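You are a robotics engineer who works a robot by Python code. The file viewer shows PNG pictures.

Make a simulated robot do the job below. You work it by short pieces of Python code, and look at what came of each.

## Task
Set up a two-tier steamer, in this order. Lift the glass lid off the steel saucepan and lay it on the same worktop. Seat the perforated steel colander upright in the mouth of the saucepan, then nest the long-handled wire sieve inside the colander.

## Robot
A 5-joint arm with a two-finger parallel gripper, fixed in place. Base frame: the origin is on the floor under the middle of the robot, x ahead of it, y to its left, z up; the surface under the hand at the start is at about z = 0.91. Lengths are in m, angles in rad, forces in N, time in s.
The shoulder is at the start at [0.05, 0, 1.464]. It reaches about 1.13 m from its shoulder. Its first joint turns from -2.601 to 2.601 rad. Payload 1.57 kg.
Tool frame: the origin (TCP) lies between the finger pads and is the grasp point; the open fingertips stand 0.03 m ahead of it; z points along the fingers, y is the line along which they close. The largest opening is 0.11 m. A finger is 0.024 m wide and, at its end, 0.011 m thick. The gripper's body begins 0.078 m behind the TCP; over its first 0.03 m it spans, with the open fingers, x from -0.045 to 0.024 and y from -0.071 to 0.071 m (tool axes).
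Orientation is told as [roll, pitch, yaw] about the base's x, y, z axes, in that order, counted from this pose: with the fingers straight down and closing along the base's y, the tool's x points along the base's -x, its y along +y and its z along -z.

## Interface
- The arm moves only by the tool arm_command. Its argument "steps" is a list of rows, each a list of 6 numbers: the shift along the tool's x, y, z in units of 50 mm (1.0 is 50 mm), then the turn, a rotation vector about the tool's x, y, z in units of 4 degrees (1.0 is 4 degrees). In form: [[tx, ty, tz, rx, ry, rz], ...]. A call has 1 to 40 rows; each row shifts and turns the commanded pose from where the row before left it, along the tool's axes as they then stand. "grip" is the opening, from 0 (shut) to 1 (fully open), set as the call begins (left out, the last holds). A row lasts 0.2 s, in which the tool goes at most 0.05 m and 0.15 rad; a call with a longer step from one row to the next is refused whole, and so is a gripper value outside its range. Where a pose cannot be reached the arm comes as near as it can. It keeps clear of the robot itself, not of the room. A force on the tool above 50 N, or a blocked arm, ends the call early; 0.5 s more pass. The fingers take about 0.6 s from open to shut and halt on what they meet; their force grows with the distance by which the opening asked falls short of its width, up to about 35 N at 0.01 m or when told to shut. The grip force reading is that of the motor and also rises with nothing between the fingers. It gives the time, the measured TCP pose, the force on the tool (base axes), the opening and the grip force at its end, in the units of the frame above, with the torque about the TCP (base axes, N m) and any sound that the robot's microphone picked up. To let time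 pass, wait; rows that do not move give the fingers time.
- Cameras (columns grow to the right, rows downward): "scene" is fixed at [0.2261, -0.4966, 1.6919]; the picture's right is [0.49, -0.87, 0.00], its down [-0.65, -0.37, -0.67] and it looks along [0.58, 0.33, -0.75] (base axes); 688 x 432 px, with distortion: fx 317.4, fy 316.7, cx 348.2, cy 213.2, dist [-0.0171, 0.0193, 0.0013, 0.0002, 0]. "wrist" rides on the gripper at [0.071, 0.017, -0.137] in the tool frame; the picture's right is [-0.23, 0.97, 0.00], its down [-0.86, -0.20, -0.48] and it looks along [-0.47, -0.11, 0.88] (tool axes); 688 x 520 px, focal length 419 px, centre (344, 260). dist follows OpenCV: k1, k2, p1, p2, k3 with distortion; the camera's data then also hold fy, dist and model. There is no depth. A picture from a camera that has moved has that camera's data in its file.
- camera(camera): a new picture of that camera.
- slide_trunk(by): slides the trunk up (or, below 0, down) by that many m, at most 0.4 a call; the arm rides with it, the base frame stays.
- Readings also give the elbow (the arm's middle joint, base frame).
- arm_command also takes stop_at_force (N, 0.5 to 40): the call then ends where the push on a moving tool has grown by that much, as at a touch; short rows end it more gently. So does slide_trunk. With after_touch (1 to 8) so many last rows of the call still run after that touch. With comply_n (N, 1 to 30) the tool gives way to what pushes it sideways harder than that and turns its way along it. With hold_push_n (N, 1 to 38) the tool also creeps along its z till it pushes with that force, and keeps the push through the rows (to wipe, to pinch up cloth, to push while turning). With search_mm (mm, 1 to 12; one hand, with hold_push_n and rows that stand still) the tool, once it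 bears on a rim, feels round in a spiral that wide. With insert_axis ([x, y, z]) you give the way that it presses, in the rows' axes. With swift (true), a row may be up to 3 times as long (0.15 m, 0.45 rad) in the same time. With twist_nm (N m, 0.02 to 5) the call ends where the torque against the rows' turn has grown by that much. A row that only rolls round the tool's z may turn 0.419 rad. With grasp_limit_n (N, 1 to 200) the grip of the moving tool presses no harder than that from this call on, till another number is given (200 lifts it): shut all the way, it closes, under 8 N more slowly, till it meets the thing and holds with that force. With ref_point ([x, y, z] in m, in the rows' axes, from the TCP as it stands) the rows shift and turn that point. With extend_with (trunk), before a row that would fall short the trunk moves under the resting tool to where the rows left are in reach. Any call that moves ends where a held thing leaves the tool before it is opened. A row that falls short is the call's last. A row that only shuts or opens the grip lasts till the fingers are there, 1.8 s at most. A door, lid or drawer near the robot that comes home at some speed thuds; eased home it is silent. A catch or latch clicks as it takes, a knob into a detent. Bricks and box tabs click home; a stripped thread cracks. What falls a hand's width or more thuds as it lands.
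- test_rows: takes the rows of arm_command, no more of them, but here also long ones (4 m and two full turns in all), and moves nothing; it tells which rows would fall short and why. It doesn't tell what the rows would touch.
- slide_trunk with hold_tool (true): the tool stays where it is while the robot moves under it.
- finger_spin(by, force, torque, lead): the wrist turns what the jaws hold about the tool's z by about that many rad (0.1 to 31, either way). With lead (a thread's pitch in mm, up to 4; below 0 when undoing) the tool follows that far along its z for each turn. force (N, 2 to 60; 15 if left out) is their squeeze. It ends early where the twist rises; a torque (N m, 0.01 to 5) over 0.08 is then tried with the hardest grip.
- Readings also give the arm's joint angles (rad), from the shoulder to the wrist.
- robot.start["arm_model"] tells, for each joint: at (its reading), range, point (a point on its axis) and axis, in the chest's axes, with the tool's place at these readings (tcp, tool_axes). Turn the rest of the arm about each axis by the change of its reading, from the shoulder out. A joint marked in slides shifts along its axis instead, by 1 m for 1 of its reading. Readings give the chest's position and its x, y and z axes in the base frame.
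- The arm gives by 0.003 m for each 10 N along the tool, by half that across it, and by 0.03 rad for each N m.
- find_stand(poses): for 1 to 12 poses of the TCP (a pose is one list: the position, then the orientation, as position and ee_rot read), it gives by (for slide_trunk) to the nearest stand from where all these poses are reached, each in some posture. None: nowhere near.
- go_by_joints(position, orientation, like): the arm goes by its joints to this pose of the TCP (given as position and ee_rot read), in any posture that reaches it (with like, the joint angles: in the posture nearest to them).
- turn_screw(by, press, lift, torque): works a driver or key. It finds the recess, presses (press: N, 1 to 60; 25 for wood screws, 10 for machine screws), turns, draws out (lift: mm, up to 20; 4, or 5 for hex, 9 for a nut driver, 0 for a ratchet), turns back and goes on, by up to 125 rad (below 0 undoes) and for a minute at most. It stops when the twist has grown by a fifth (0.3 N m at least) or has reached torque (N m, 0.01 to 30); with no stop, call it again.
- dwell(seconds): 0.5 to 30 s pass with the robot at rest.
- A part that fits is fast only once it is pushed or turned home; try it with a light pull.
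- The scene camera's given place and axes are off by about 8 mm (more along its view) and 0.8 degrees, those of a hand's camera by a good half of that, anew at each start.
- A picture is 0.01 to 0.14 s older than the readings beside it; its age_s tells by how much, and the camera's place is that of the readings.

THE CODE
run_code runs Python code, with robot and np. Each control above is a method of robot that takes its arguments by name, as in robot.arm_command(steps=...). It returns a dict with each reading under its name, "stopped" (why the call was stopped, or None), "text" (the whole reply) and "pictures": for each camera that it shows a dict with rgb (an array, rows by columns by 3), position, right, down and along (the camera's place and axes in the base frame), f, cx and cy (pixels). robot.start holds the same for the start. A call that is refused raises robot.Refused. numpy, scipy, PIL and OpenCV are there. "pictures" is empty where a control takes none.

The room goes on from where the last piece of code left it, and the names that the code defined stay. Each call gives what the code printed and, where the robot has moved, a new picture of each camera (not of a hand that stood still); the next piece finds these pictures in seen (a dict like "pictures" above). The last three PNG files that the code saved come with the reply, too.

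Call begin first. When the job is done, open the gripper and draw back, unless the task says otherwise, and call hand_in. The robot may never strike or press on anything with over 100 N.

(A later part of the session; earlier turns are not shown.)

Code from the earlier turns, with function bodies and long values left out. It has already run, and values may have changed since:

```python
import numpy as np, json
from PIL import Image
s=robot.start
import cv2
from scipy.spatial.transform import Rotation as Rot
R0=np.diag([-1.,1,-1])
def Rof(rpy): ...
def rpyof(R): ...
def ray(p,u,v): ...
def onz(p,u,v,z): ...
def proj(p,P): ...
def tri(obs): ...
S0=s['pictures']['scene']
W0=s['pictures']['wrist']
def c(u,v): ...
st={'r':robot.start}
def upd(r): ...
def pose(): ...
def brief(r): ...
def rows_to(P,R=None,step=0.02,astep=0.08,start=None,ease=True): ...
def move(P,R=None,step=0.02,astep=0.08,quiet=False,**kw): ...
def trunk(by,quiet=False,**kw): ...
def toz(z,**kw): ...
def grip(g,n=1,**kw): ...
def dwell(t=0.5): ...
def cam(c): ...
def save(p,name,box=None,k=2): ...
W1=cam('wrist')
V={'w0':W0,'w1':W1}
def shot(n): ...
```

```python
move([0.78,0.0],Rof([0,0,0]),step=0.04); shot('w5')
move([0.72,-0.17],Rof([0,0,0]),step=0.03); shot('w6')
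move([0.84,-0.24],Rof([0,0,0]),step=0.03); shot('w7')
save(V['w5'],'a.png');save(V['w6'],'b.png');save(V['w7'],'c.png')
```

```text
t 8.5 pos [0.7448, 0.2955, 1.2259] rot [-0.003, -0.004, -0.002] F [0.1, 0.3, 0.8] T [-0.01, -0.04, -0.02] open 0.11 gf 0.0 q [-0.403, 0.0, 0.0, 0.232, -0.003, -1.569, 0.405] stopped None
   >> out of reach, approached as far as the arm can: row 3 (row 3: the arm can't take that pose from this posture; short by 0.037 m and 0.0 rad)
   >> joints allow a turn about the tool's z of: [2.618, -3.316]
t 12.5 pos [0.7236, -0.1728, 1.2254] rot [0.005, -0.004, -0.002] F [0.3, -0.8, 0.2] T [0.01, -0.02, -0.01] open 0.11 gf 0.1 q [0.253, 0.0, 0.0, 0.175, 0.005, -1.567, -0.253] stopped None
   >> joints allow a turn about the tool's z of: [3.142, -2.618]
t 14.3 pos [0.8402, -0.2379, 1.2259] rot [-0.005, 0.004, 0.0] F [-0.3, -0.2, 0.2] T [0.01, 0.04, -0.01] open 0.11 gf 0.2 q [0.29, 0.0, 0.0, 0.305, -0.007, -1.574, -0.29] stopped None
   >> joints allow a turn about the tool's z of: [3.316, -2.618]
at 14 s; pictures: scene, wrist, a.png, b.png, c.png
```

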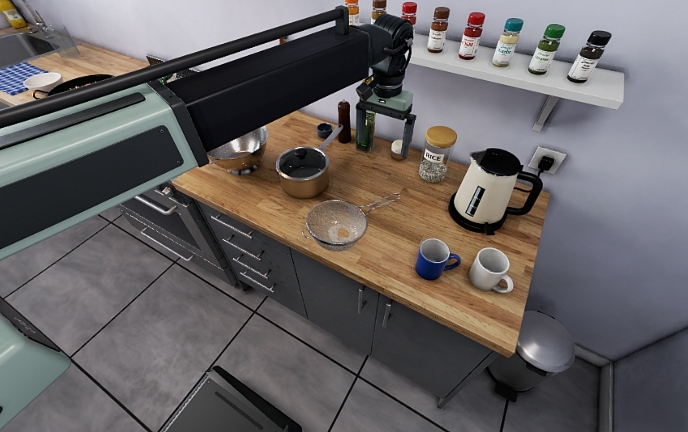

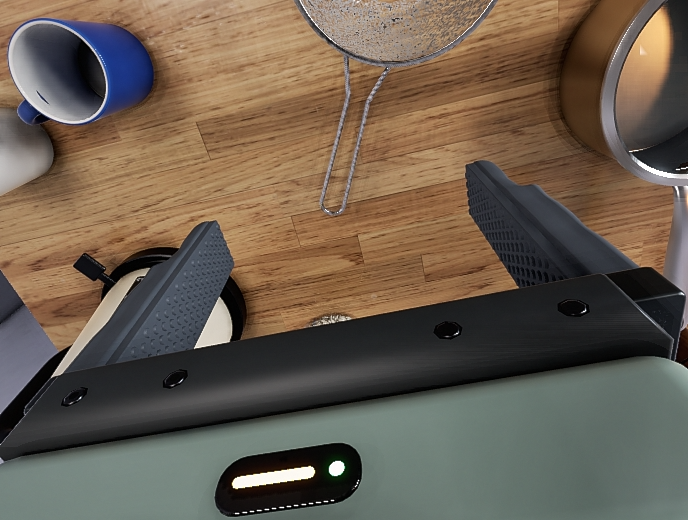

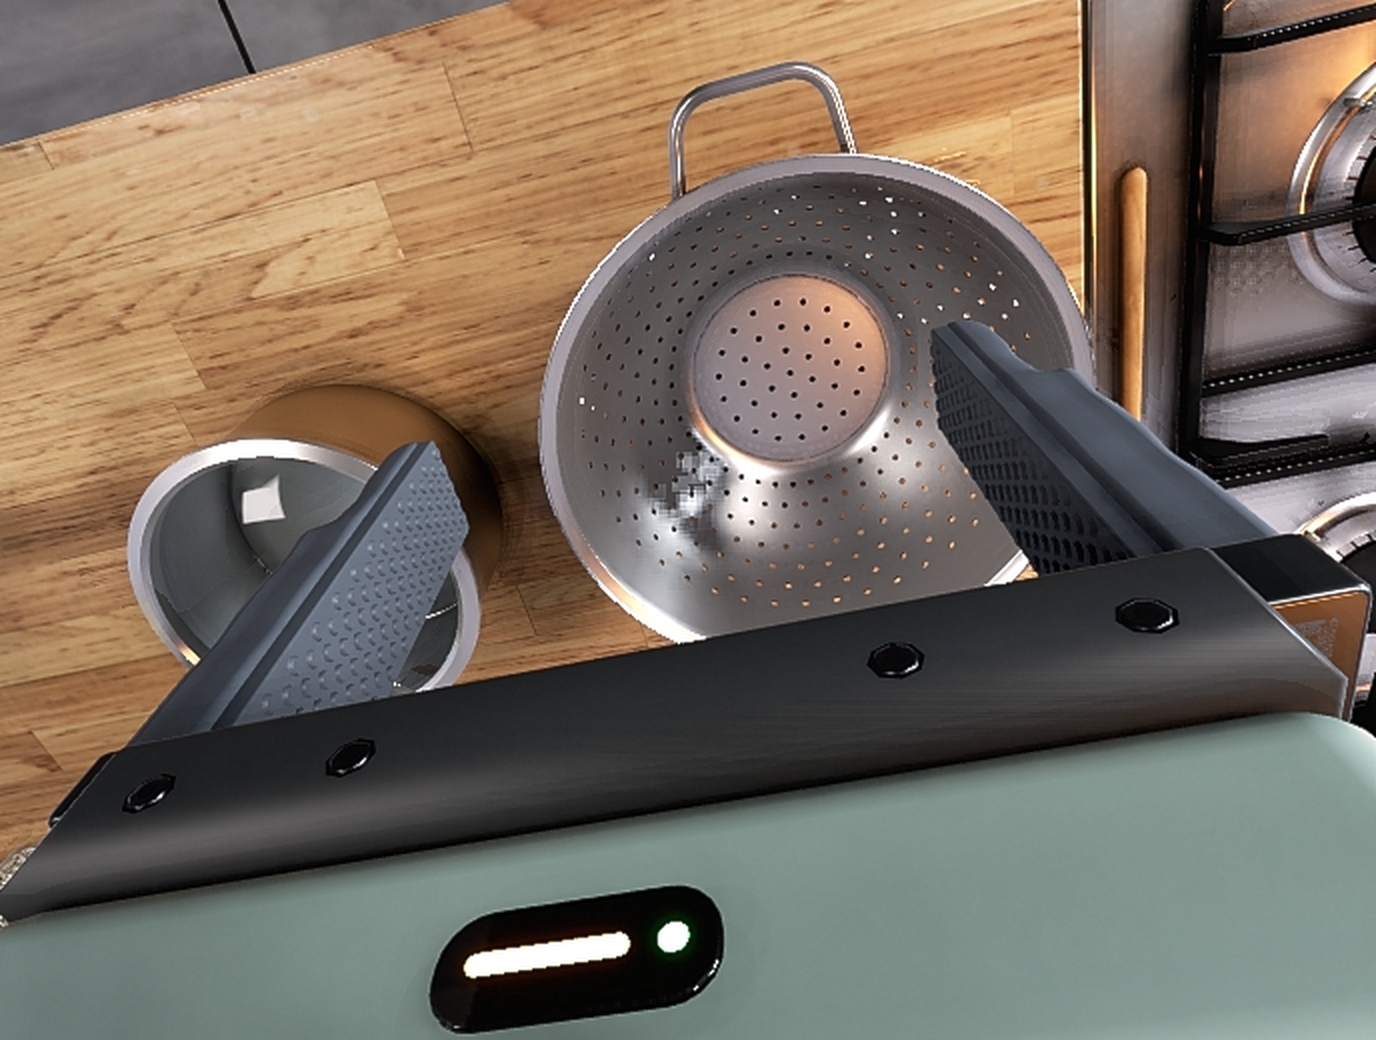

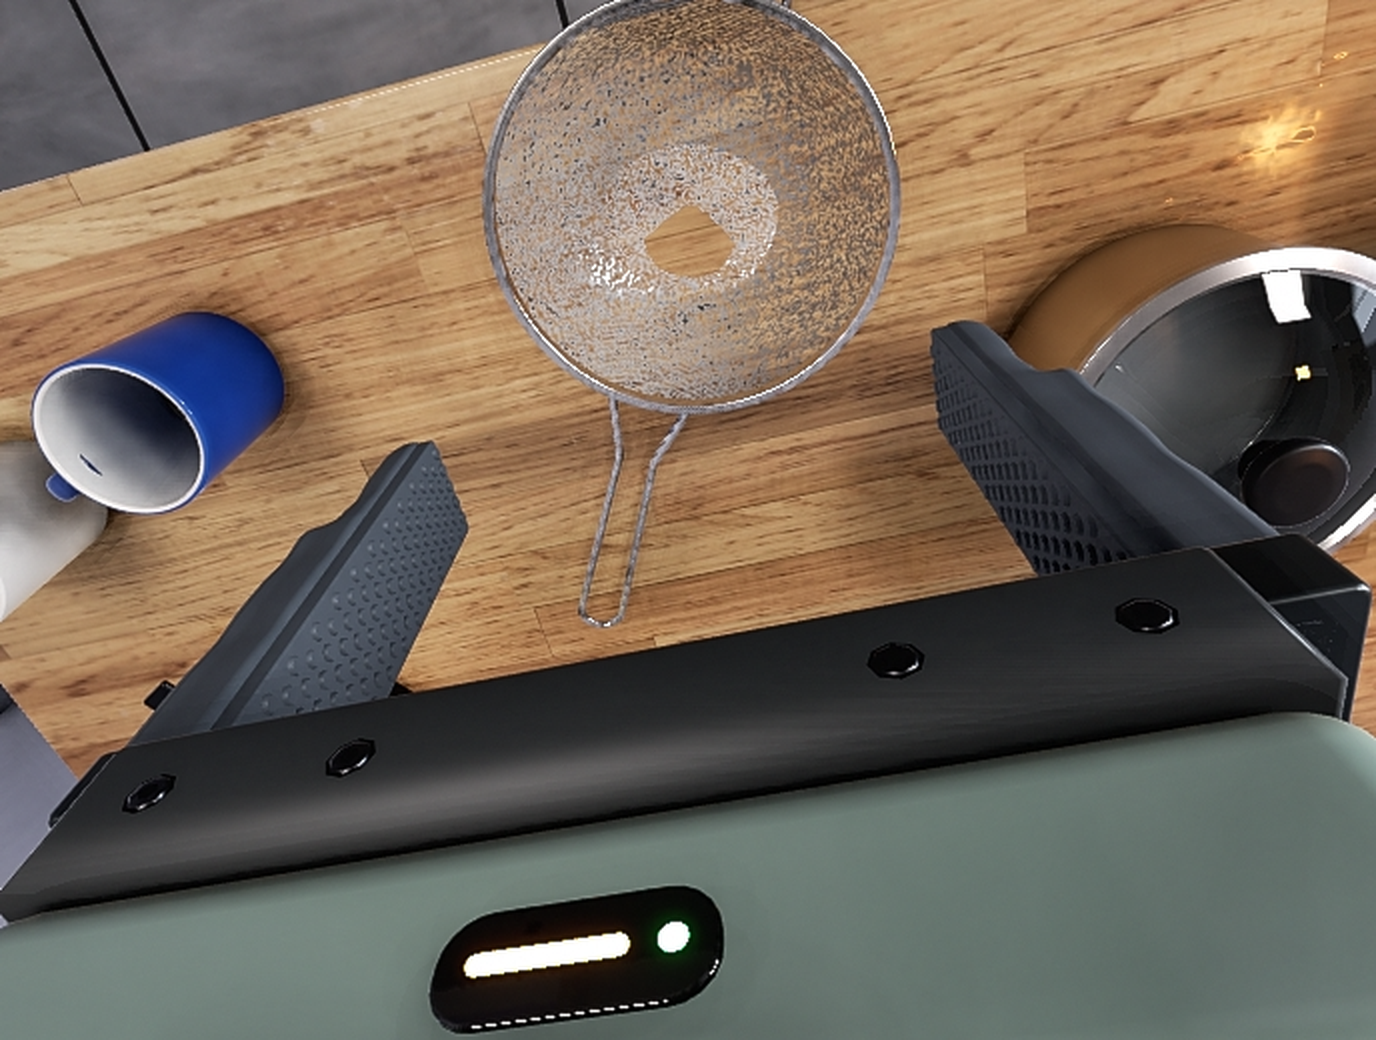

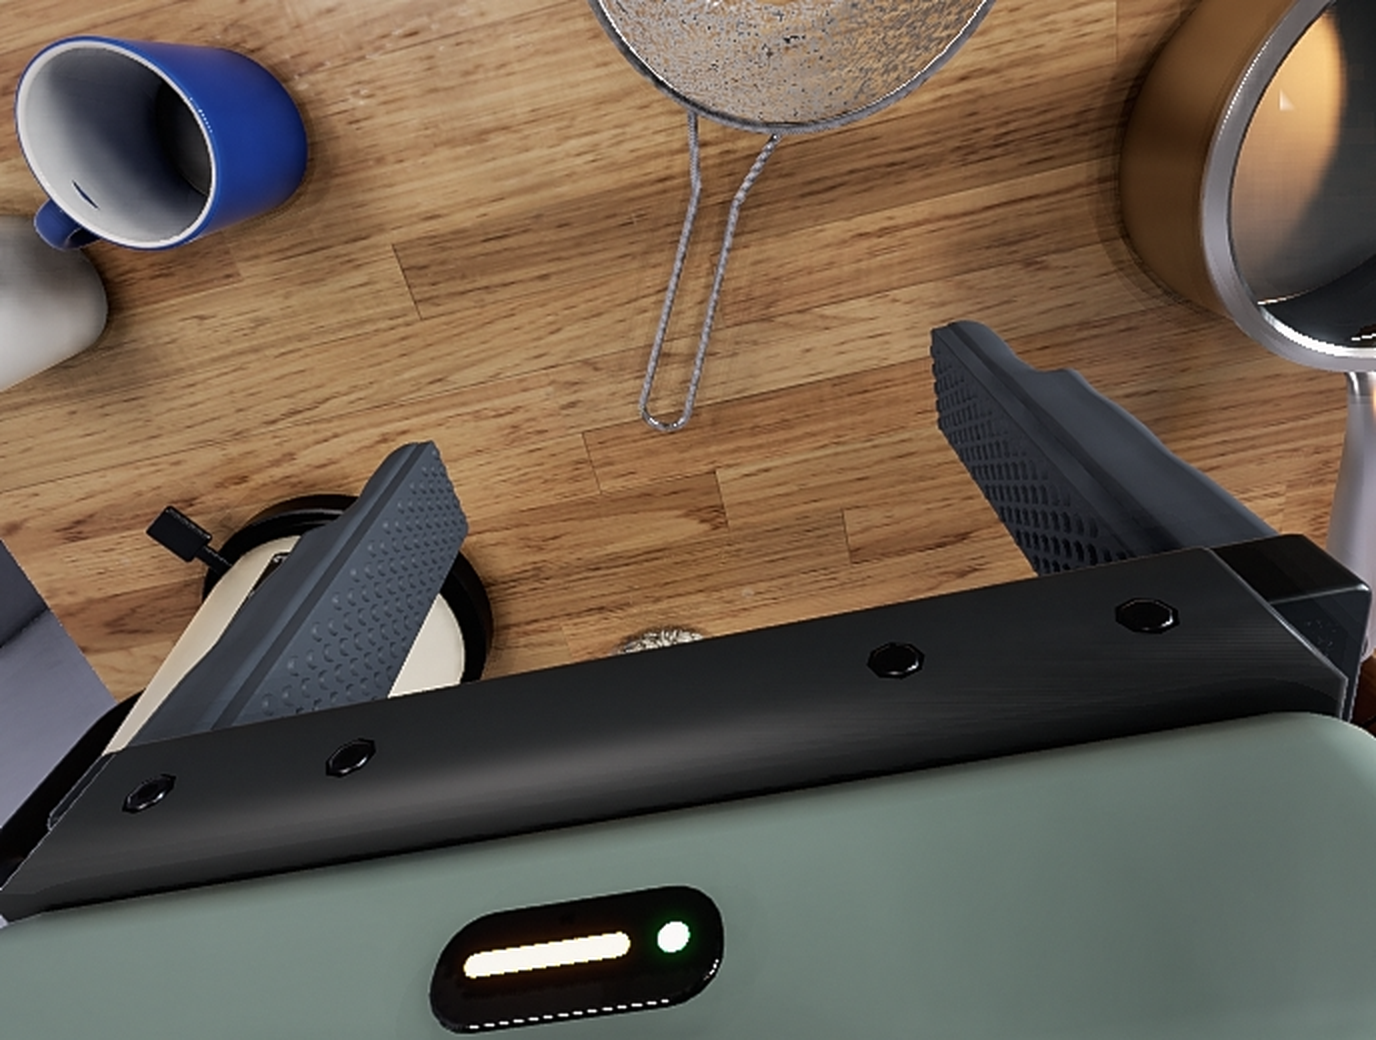

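```python
def gj(P,rpy,quiet=False):
    P=list(P)
    if len(P)==2: P=P+[pose()[0][2]]
    r=upd(robot.go_by_joints(position=[float(x) for x in P],orientation=[float(x) for x in rpy]))
    if not quiet: brief(r)
    return r
gj([0.80,-0.10,1.226],[0,0,1.2]); shot('w8')
gj([0.78,-0.05,1.226],[0,0,2.4]); shot('w9')
gj([0.82,0.10,1.226],[0,0,-1.3]); shot('w10')
save(V['w8'],'a.png',k=1.5);save(V['w9'],'b.png',k=1.5);save(V['w10'],'c.png',k=1.5)
```

```text
t 15.9 pos [0.7991, -0.0992, 1.2262] rot [-0.004, 0.005, 1.201] F [0.5, -0.5, 0.2] T [0.04, -0.03, -0.01] open 0.11 gf 0.0 q [0.131, 0.0, 0.0, 0.236, -0.003, -1.567, -1.33] stopped None
t 17.7 pos [0.7805, -0.0502, 1.2255] rot [0.0, -0.003, 2.405] F [-0.8, -0.1, -0.1] T [0.0, -0.02, 0.01] open 0.11 gf 0.0 q [0.07, 0.0, 0.0, 0.213, 0.002, -1.574, -2.473] stopped None
t 21.9 pos [0.8205, 0.0991, 1.2264] rot [-0.002, -0.001, -1.302] F [-1.3, 0.3, 0.2] T [0.0, 0.01, 0.0] open 0.11 gf 0.0 q [-0.131, 0.0, 0.0, 0.257, -0.002, -1.573, 1.433] stopped None
at 22 s; pictures: scene, wrist, a.png, b.png, c.png
```

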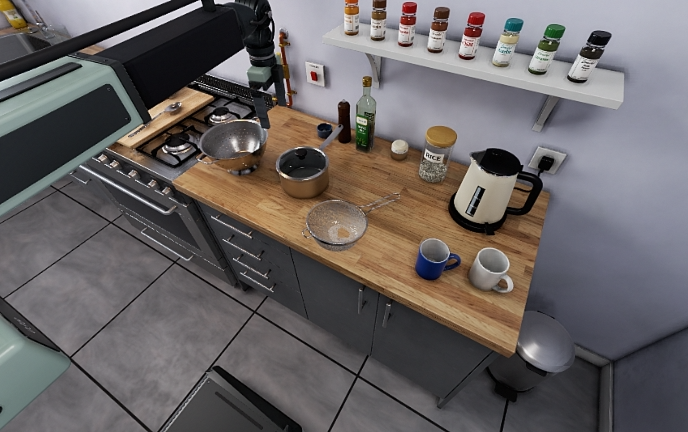

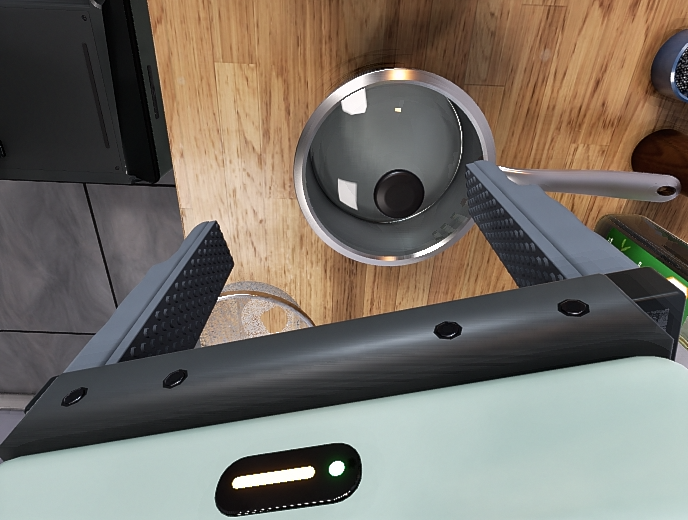

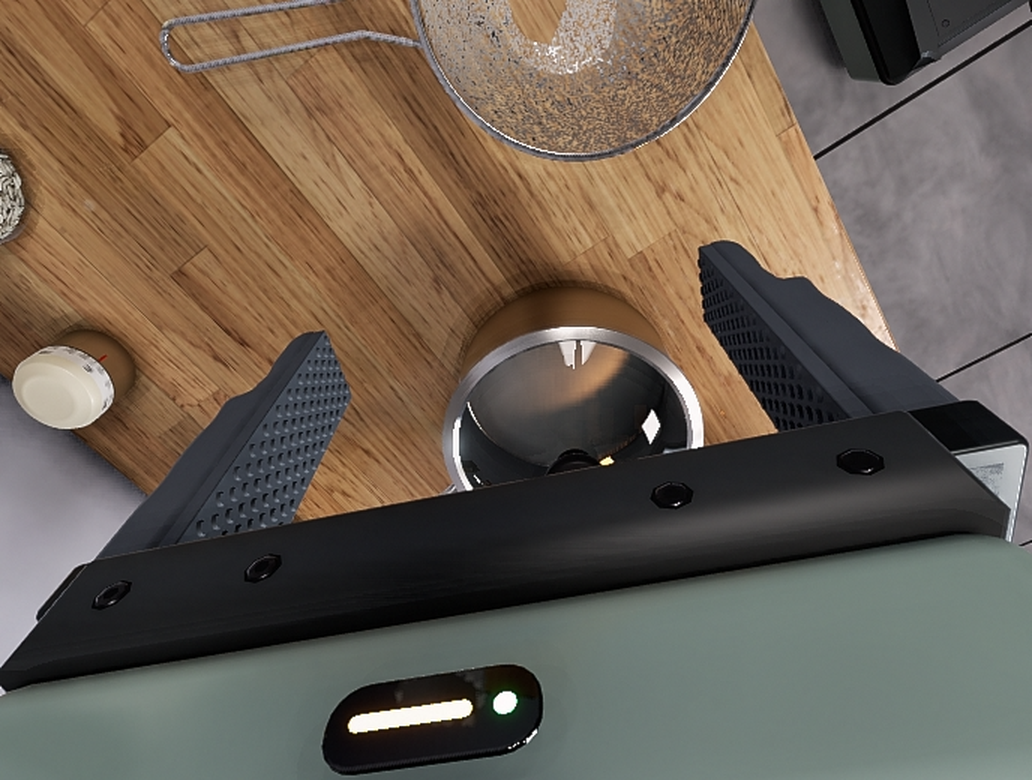

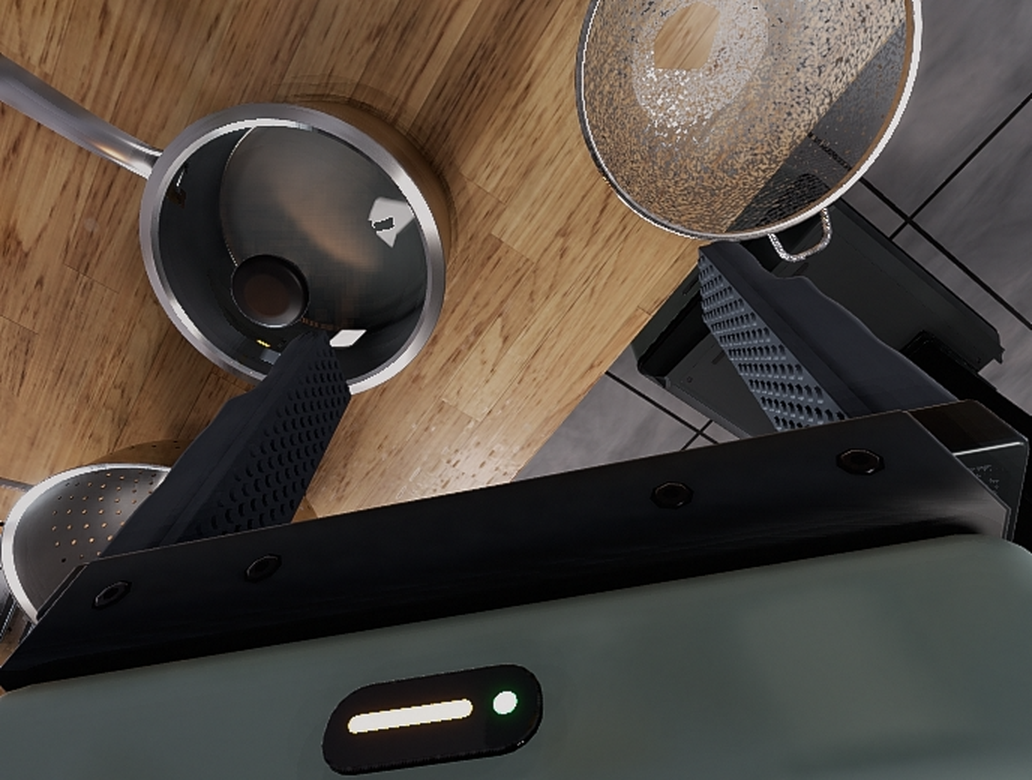

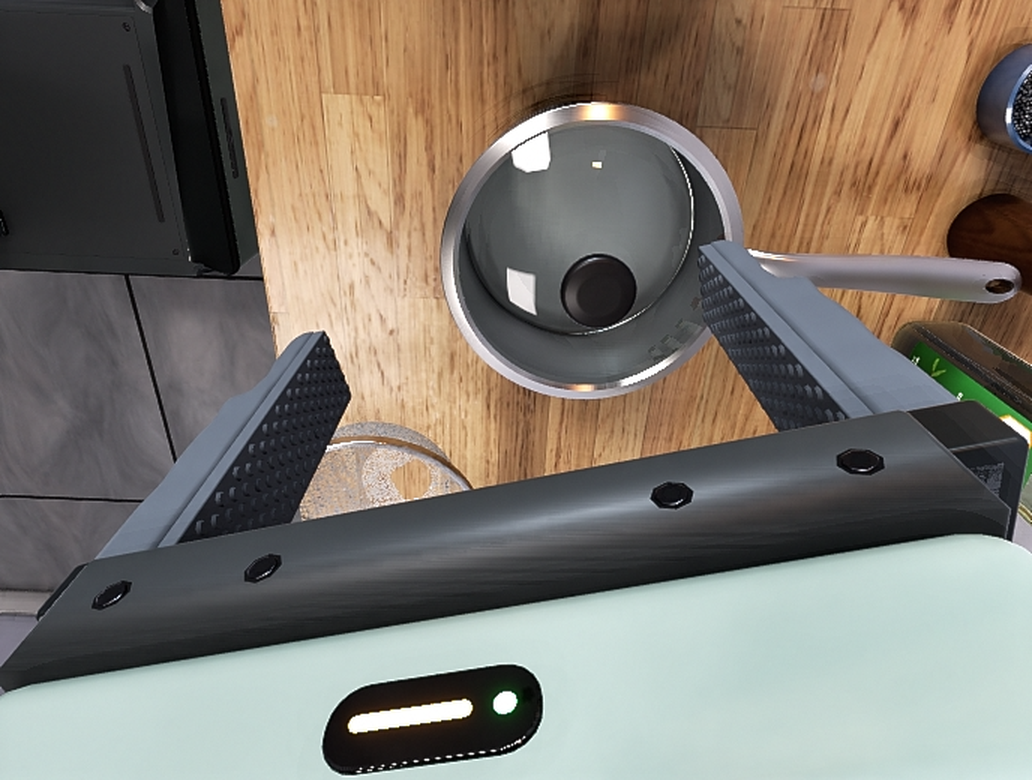

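```python
from scipy.optimize import least_squares
X0,X1,Y0,Y1,RES=0.6,1.25,-0.6,0.55,0.001
gx,gy=np.meshgrid(np.arange(X0,X1,RES),np.arange(Y0,Y1,RES),indexing='ij')
hand=np.zeros((520,688),np.uint8)
cv2.fillPoly(hand,[np.array([[0,440],[20,395],[60,365],[145,260],[200,212],[225,212],[242,262],[205,340],[510,283],[460,215],[458,155],[490,152],[550,180],[645,260],[688,280],[688,520],[0,520]])],1)
def ortho(p,z=0.91):
    P=np.stack([gx.ravel(),gy.ravel(),np.full(gx.size,z)],1)
    uv=proj(p,P).astype(np.float32).reshape(gx.shape+(2,))
    im=cv2.remap(p['rgb'],uv[...,0],uv[...,1],cv2.INTER_LINEAR)
    hsv=cv2.cvtColor(p['rgb'],cv2.COLOR_RGB2HSV)
    m=((hand==0)&(hsv[...,0]>5)&(hsv[...,0]<25)&(hsv[...,1]>50)).astype(np.uint8) if p['rgb'].shape[0]==520 else np.ones(p['rgb'].shape[:2],np.uint8)
    m=cv2.remap(m,uv[...,0],uv[...,1],cv2.INTER_NEAREST)
    g=cv2.cvtColor(im,cv2.COLOR_RGB2GRAY).astype(np.float32)
    g=cv2.GaussianBlur(g,(0,0),0.8)-cv2.GaussianBlur(g,(0,0),4)
    return im,g,m
O={k:ortho(p) for k,p in V.items()}
keys=list(V)
M=[];h=20;sr=14
for a in range(len(keys)):
  for b in range(a+1,len(keys)):
    _,ga,ma=O[keys[a]];_,gb,mb=O[keys[b]]
    for i in range(40,gx.shape[0]-40,30):
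      for j in range(40,gx.shape[1]-40,30):
        if ma[i-h:i+h,j-h:j+h].mean()<0.99 or mb[i-h-5:i+h+5,j-h-5:j+h+5].mean()<0.99: continue
        res=cv2.matchTemplate(gb[i-h-sr:i+h+sr,j-h-sr:j+h+sr],ga[i-h:i+h,j-h:j+h],cv2.TM_CCOEFF_NORMED)
        _,mx,_,(lx,ly)=cv2.minMaxLoc(res)
        if mx<0.75 or min(lx,ly)<1 or max(lx,ly)>2*sr-1: continue
        sub=lambda l,c_,r_: 0.5*(l-r_)/(l-2*c_+r_)
        di=ly-sr+sub(*res[ly-1:ly+2,lx]);dj=lx-sr+sub(*res[ly,lx-1:lx+2])
        Pa=np.array([gx[i,j],gy[i,j],0.91]);Pb=Pa+[di*RES,dj*RES,0]
        M.append((keys[a],keys[b],proj(V[keys[a]],Pa)[0],proj(V[keys[b]],Pb)[0]))
print(len(M))
def corr(p,x):
    A=np.stack([p['right'],p['down'],p['along']],1)
    q=dict(p);q['position']=np.array(p['position'])+A@x[:3]
    A=A@Rot.from_rotvec(x[3:6]).as_matrix()
    q['right'],q['down'],q['along']=A.T
    return q
def resid(x):
    C={k:corr(V[k],x) for k in keys}
    out=[(onz(C[a],*ua,x[6])-onz(C[b],*ub,x[6]))[:2] for a,b,ua,ub in M]
    return np.concatenate([np.ravel(out)/0.0007,x[:3]/0.003,x[3:6]/0.006,[(x[6]-0.91)/0.005]])
x0=np.array([0,0,0,0,0,0,0.91])
print(np.std(resid(x0))*0.7)
sol=least_squares(resid,x0,loss='soft_l1',x_scale=0.001)
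XC=sol.x;print(XC,np.std(resid(XC))*0.7,np.median(abs(resid(XC)))*0.7)
print(np.sqrt(np.diag(np.linalg.inv(sol.jac.T@sol.jac))))
```

```text
775
4.473553396899886
[ 0.0014  0.0228 -0.0393  0.0033 -0.0056 -0.0024  0.9461] 1.1065080064660624 0.6500949320529248
[0.0002 0.0028 0.005  0.0006 0.0004 0.0002 0.0057]
at 22 s; pictures: none, as the robot has not moved
```

```python
def rays(p,uv):
    uv=np.atleast_2d(uv)
    if 'dist' in p:
        K=np.array([[p['f'],0,p['cx']],[0,p.get('fy',p['f']),p['cy']],[0,0,1]])
        xy=cv2.undistortPoints(uv.reshape(-1,1,2).astype(float),K,np.array(p['dist'],float))[:,0]
    else: xy=(uv-[p['cx'],p['cy']])/p['f']
    return np.array(p['along'])+xy[:,:1]*np.array(p['right'])+xy[:,1:]*np.array(p['down'])
def onzs(p,uv,z):
    d=rays(p,uv);o=np.array(p['position']);return o+d*((z-o[2])/d[:,2:])
G={}
for a,b,ua,ub in M: G.setdefault((a,b),[]).append(np.r_[ua,ub])
G={k:np.array(v) for k,v in G.items()}
def cams(x): return {k:corr(corr(V[k],x),x[7+6*i:13+6*i]) for i,k in enumerate(keys)}
def resid2(x):
    C=cams(x)
    out=np.concatenate([(onzs(C[a],g[:,:2],x[6])-onzs(C[b],g[:,2:],x[6]))[:,:2].ravel() for (a,b),g in G.items()])/0.0005
    out=np.sign(out)*np.sqrt(np.log1p(out**2))
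    pv=x[7:].reshape(-1,6)/np.array([.0005]*3+[.0015]*3)
    return np.concatenate([out,x[:3]/0.0028,x[3:6]/0.005,[(x[6]-0.91)/0.005],pv.ravel()])
x0=np.zeros(7+6*len(keys));x0[6]=0.91
sol=least_squares(resid2,x0,x_scale=0.001)
XC=sol.x[:7];print(XC,np.median(abs(resid2(sol.x)))*0.5)
print(sol.x[7:].reshape(-1,6))
C=cams(sol.x)
print('knob',tri([(C['w1'],787/2,380/2),(C['w2'],473/2,351/2),(C['w3'],163/2,488/2),(C['w6'],1296/2,484/2),(C['w9'],267/1.5,292/1.5),(C['w10'],598/1.5,291/1.5)]))
print('sieve tip',tri([(C['w1'],207/2,557/2),(C['w6'],601/2,623/2),(C['w7'],666/2,427/2),(C['w8'],166/1.5,48/1.5)]))
def circfit(obs,x0,tilt=False):
    def f(x):
        out=[]
        n=np.array([x[4],x[5],1.]) if tilt else np.array([0,0,1.]); n/=np.linalg.norm(n)
        for p,uv in obs:
            d=rays(p,np.array(uv,float));o=np.array(p['position'])
            P=o+d*(((x[:3]-o)@n)/(d@n))[:,None]
            out.append(np.linalg.norm(P-x[:3],axis=1)-x[3])
        return np.concatenate(out)
    s_=least_squares(f,list(x0)+([0,0] if tilt else []),x_scale=0.001)
    return s_.x,np.std(s_.fun)
h2=lambda L:np.array(L)/2-0.25
h15=lambda L:np.array(L)/1.5-0.17
print('lid',circfit([(C['w1'],h2([(780,128),(576,330),(790,526),(984,310),(640,185),(630,460)])),(C['w2'],h2([(470,95),(288,290),(510,503),(701,320),(630,152)])),(C['w3'],h2([(155,254),(17,380),(225,601),(330,325)])),(C['w10'],h15([(595,102),(441,250),(585,399),(744,230)])),(C['w9'],h15([(260,103),(139,225),(445,280),(360,393)]))],[0.86,0.05,1,0.08]))
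print('colander',circfit([(C['w3'],h2([(457,210),(770,521),(1085,170),(516,2),(1035,2),(540,420)])),(C['w4'],h2([(461,440),(740,194),(590,657),(960,575),(900,243)])),(C['w5'],h2([(539,420),(830,153),(680,640),(1090,335)])),(C['w2'],h2([(830,100),(1130,393),(1374,278),(900,312)]))],[0.82,0.33,1,0.11]))
print('col bottom',circfit([(C['w3'],h2([(648,205),(755,92),(860,203),(752,315)])),(C['w4'],h2([(630,392),(725,301),(820,388),(724,480)])),(C['w2'],h2([(945,85),(1035,194),(1176,30)]))],[0.82,0.33,.92,0.04]))
print('sieve',circfit([(C['w6'],h2([(485,200),(700,413),(902,205),(600,2),(800,20)])),(C['w0'],h2([(90,370),(215,239),(475,435),(260,557)])),(C['w1'],h2([(383,150),(220,322),(2,192),(330,2)])),(C['w7'],h2([(590,2),(785,135),(993,2)])),(C['w9'],h15([(577,90),(730,241),(923,40)])),(C['w8'],h15([(412,10),(570,162),(755,5)]))],[0.72,-0.17,.98,0.08],tilt=True))
```

```text
[ 0.0021  0.0008 -0.0021  0.0002 -0.0069 -0.0017  0.903 ] 0.055170219322176695
[[ 0.0005 -0.0004  0.001   0.0005  0.0007 -0.0005]
 [-0.0004 -0.0001 -0.001   0.0007 -0.0017 -0.0006]
 [ 0.0003 -0.0002 -0.0005  0.0004  0.0005 -0.0011]
 [ 0.0004  0.0003 -0.0004 -0.0017 -0.      0.0002]
 [-0.0005  0.0001 -0.      0.     -0.0009  0.0001]
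 [-0.     -0.0001  0.0008  0.0012  0.0013  0.0009]
 [-0.0001 -0.0001 -0.0001  0.0007 -0.0009  0.0004]
 [-0.     -0.0002  0.001   0.0007  0.001   0.0001]
 [-0.      0.0003  0.0001 -0.001  -0.0009  0.0038]
 [ 0.      0.0002 -0.0009 -0.0005 -0.0003 -0.0009]
 [-0.0001  0.0003  0.     -0.001   0.0004 -0.0026]]
knob (array([0.8649, 0.0607, 1.0434]), [array([-0.1,  0.3]), array([-0.2,  0.8]), array([ 1.3, -0. ]), array([0.2, 0.1]), array([1. , 0.6]), array([-0.4,  0.6])])
sieve tip (array([ 0.9224, -0.2715,  0.9615]), [array([0.1, 0.2]), array([-0.3,  0.6]), array([-1.2, -1.2]), array([0.7, 2. ])])
lid (array([0.8648, 0.0612, 1.0004, 0.0895]), np.float64(0.0009299896857145367))
colander (array([0.8291, 0.3309, 1.0299, 0.1191]), np.float64(0.000800204771347769))
col bottom (array([0.8303, 0.3314, 0.9219, 0.0525]), np.float64(0.0003733982298489771))
sieve (array([ 0.7143, -0.1685,  0.9823,  0.0901,  0.1135, -0.0449]), np.float64(0.0011067736662753805))
at 22 s; pictures: none, as the robot has not moved
```

```python
ZT=0.903
def orth_rgb(p,z):
    P=np.stack([gx.ravel(),gy.ravel(),np.full(gx.size,z)],1)
    uv=proj(p,P).astype(np.float32).reshape(gx.shape+(2,))
    im=cv2.remap(p['rgb'],uv[...,0],uv[...,1],cv2.INTER_LINEAR)
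    m=cv2.remap((1-hand) if p['rgb'].shape[0]==520 else np.ones(p['rgb'].shape[:2],np.uint8),uv[...,0],uv[...,1],cv2.INTER_NEAREST)
    return im,m
best=np.full(gx.shape,9.);out=np.zeros(gx.shape+(3,),np.uint8)
for k,p in C.items():
    im,m=orth_rgb(p,ZT);d=np.hypot(gx-p['position'][0],gy-p['position'][1]);sel=(m>0)&(d<best);out[sel]=im[sel];best[sel]=d[sel]
def drawmap(im,name,circs=()):
    im=np.ascontiguousarray(im[::-1,::-1])
    px=lambda x,y:(int((Y1-y)/RES),int((X1-x)/RES))
    for x in np.arange(0.6,1.25,0.1): cv2.line(im,px(x,Y1),px(x,Y0),(0,255,255),1);cv2.putText(im,'%.1f'%x,px(x,Y1),0,0.5,(255,255,255),1)
    for y in np.arange(-0.6,0.55,0.1): cv2.line(im,px(X0,y),px(X1,y),(0,255,255),1);cv2.putText(im,'%.1f'%y,px(X0+.005,y),0,0.5,(255,255,255),1)
    for x,y,r_ in circs: cv2.circle(im,px(x,y),int(r_/RES),(255,0,0),1)
    Image.fromarray(im).save(name)
cs=[(0.865,0.061,0.0895),(0.829,0.331,0.119),(0.714,-0.1685,0.09),(0.05,0,0.904),(0.922,-0.2715,0.01)]
drawmap(out,'a.png',cs)
drawmap(orth_rgb(seen['scene'],ZT)[0],'b.png',cs)
```

```text
at 22 s; pictures: a.png, b.png
```

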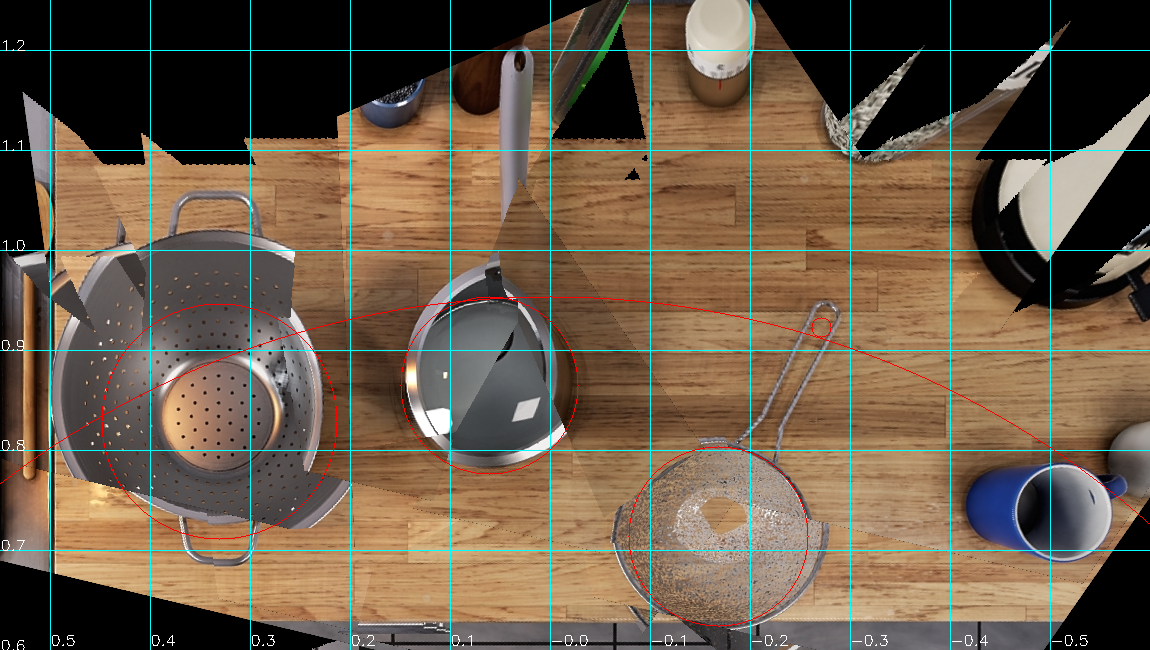

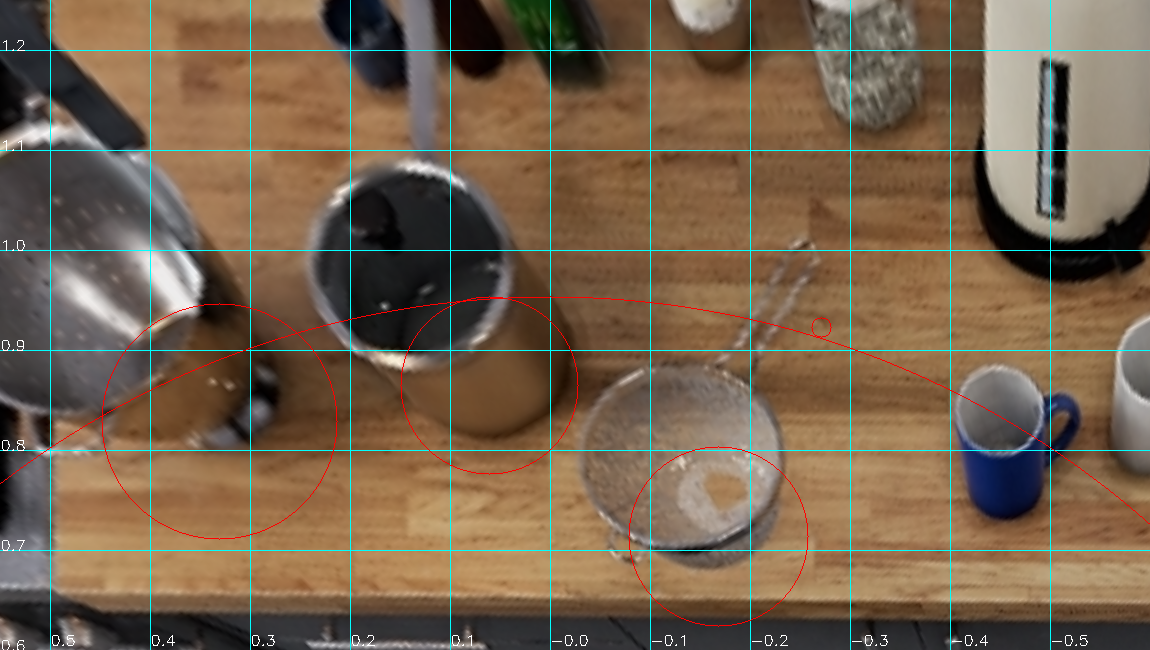

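```python
LW=0.238
def wrist_z():
    return st['r']['chest position'][2]-0.0004
def level_pose(P,R):
    # TCP pose with the same xy and orientation, at the trunk's present height
    return np.array([P[0],P[1],wrist_z()+LW*R[2,2]])
def gjl(xy,R,quiet=False):
    return gj(level_pose(xy,R),rpyof(R),quiet)
def shot(n):
    V[n]=cam('wrist'); C[n]=corr(V[n],XC); return C[n]
Rp=Rof([0,-0.8,0])
gjl([0.75,0.05],Rp)
toz(1.115)
shot('s1');save(C['s1'],'a.png')
gjl([0.72,0.28],Rof([0,-0.8,0.3]))
shot('s2');save(C['s2'],'b.png')
```

```text
t 24.1 pos [0.7509, 0.0493, 1.2987] rot [0.003, -0.798, -0.004] F [0.5, -0.1, -0.6] T [-0.02, 0.03, 0.04] open 0.11 gf 0.0 q [-0.094, 0.0, 0.0, 0.012, -0.096, -0.775, 0.138] stopped None
t 26.5 pos [0.7499, 0.0491, 1.1158] rot [0.004, -0.801, -0.005] F [-0.3, -0.2, 0.0] T [-0.02, -0.01, -0.04] open 0.11 gf 0.1 q [-0.094, 0.0, 0.0, 0.012, -0.096, -0.775, 0.136] stopped None
t 27.9 pos [0.7192, 0.2792, 1.1144] rot [0.001, -0.798, 0.3] F [0.0, 0.3, -0.1] T [-0.01, -0.01, -0.02] open 0.11 gf 0.0 q [-0.426, 0.0, 0.0, 0.037, -0.127, -0.78, 0.178] stopped None
at 28 s; pictures: scene, wrist, a.png, b.png
```

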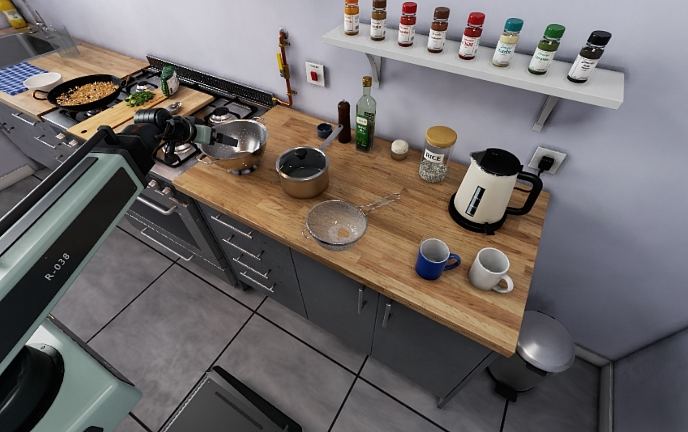

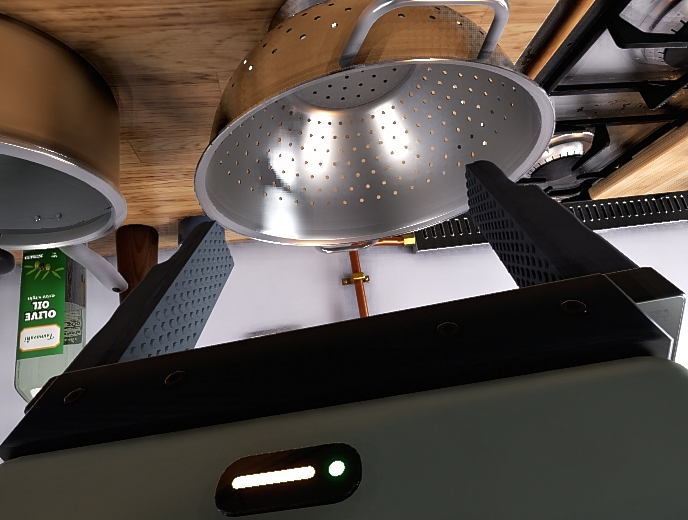

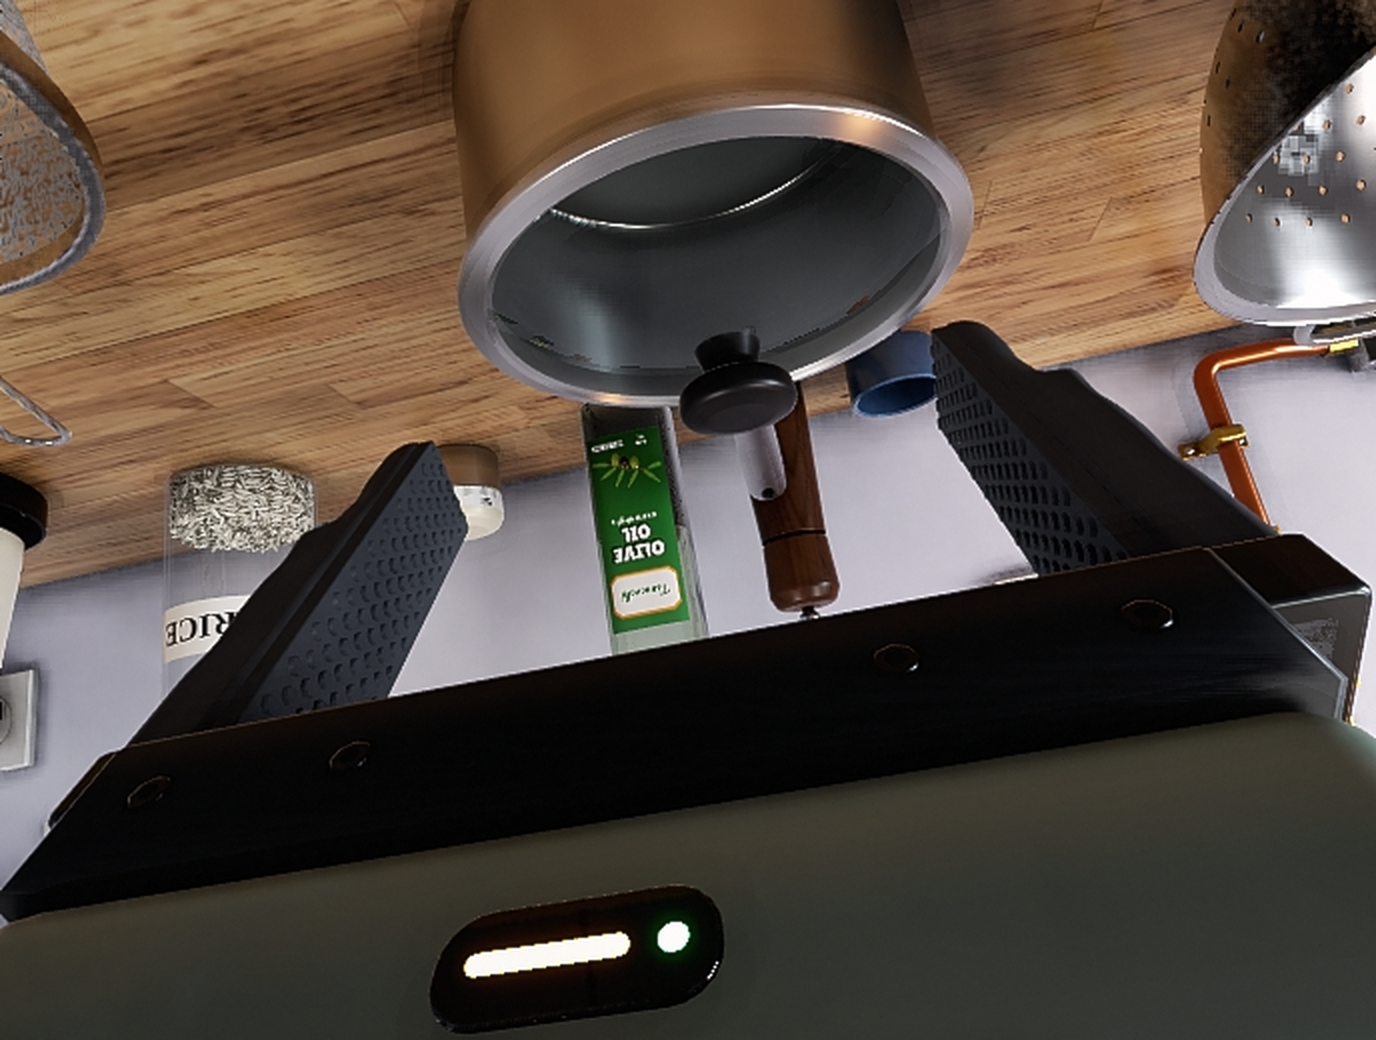

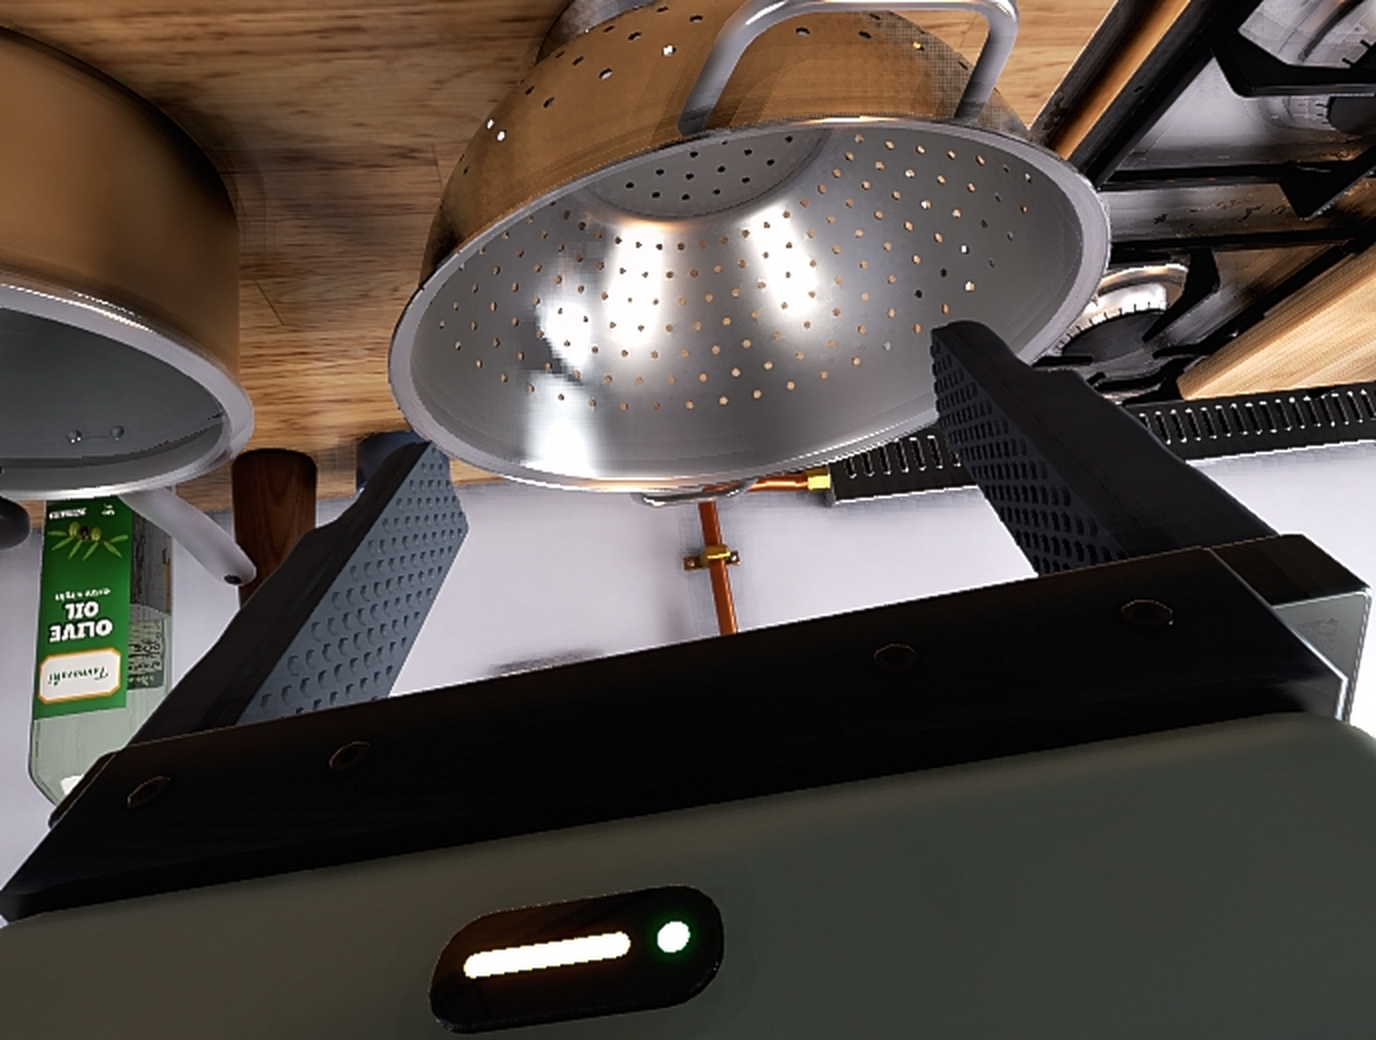

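```python
def circle(c,r_,n=(0,0,1),N=90):
    n=np.array(n,float);n/=np.linalg.norm(n);a=np.cross(n,[0,1,0]);a/=np.linalg.norm(a);b=np.cross(n,a)
    t=np.linspace(0,2*np.pi,N);return np.array(c)+r_*(np.outer(np.cos(t),a)+np.outer(np.sin(t),b))
def overlay(p,curves,name,k=2,box=None):
    im=np.array(Image.fromarray(p['rgb']).resize((p['rgb'].shape[1]*k,p['rgb'].shape[0]*k),Image.LANCZOS))
    cols=[(255,0,0),(0,255,0),(0,200,255),(255,255,0),(255,0,255)]
    for i,cv in enumerate(curves):
        uv=(proj(p,cv)+0.5)*k-0.5
        for u,v in uv:
            if abs(u)<1e4 and abs(v)<1e4: cv2.circle(im,(int(round(u)),int(round(v))),1,cols[i%5],-1)
    im=Image.fromarray(im)
    if box: im=im.crop([b*k for b in box])
    im.save(name)
def onaxis(p,u,v,xy):
    o,d=ray(p,u,v);t=((np.array(xy)-o[:2])@d[:2])/(d[:2]@d[:2]);return o+t*d
for uv in [(727,346),(738,395),(739,403)]: print(onaxis(C['s1'],uv[0]/2,uv[1]/2,(0.865,0.061)))
print('pan tip',tri([(C['s1'],768/2,493/2),(C['s2'],233/2,580/2),(C['w10'],1000/1.5,287/1.5)]))
kn=np.array([0.865,0.061])
overlay(C['s1'],[circle([*kn,1.0004],.0895),circle([*kn,1.0434],.0205,N=30),circle([*kn,1.02],.011,N=20),circle([*kn,0.903],.087)],'a.png',3,(200,0,520,260))
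cc=np.array([0.8295,0.331])
overlay(C['s2'],[circle([*cc,1.03],.119),circle([*cc,0.922],.0525),circle([*cc,0.99],.103),circle([*cc,0.96],.087),circle([*cc,0.903],.055)],'b.png',3,(170,0,580,270))
```

```text
[0.865  0.0604 1.0238]
[0.865  0.0608 1.0426]
[0.865  0.0606 1.0455]
pan tip (array([1.1101, 0.0607, 1.0034]), [array([ 0.9, -0.3]), array([-1.6, -0.1]), array([ 1.3, -0.2])])
at 28 s; pictures: a.png, b.png
```

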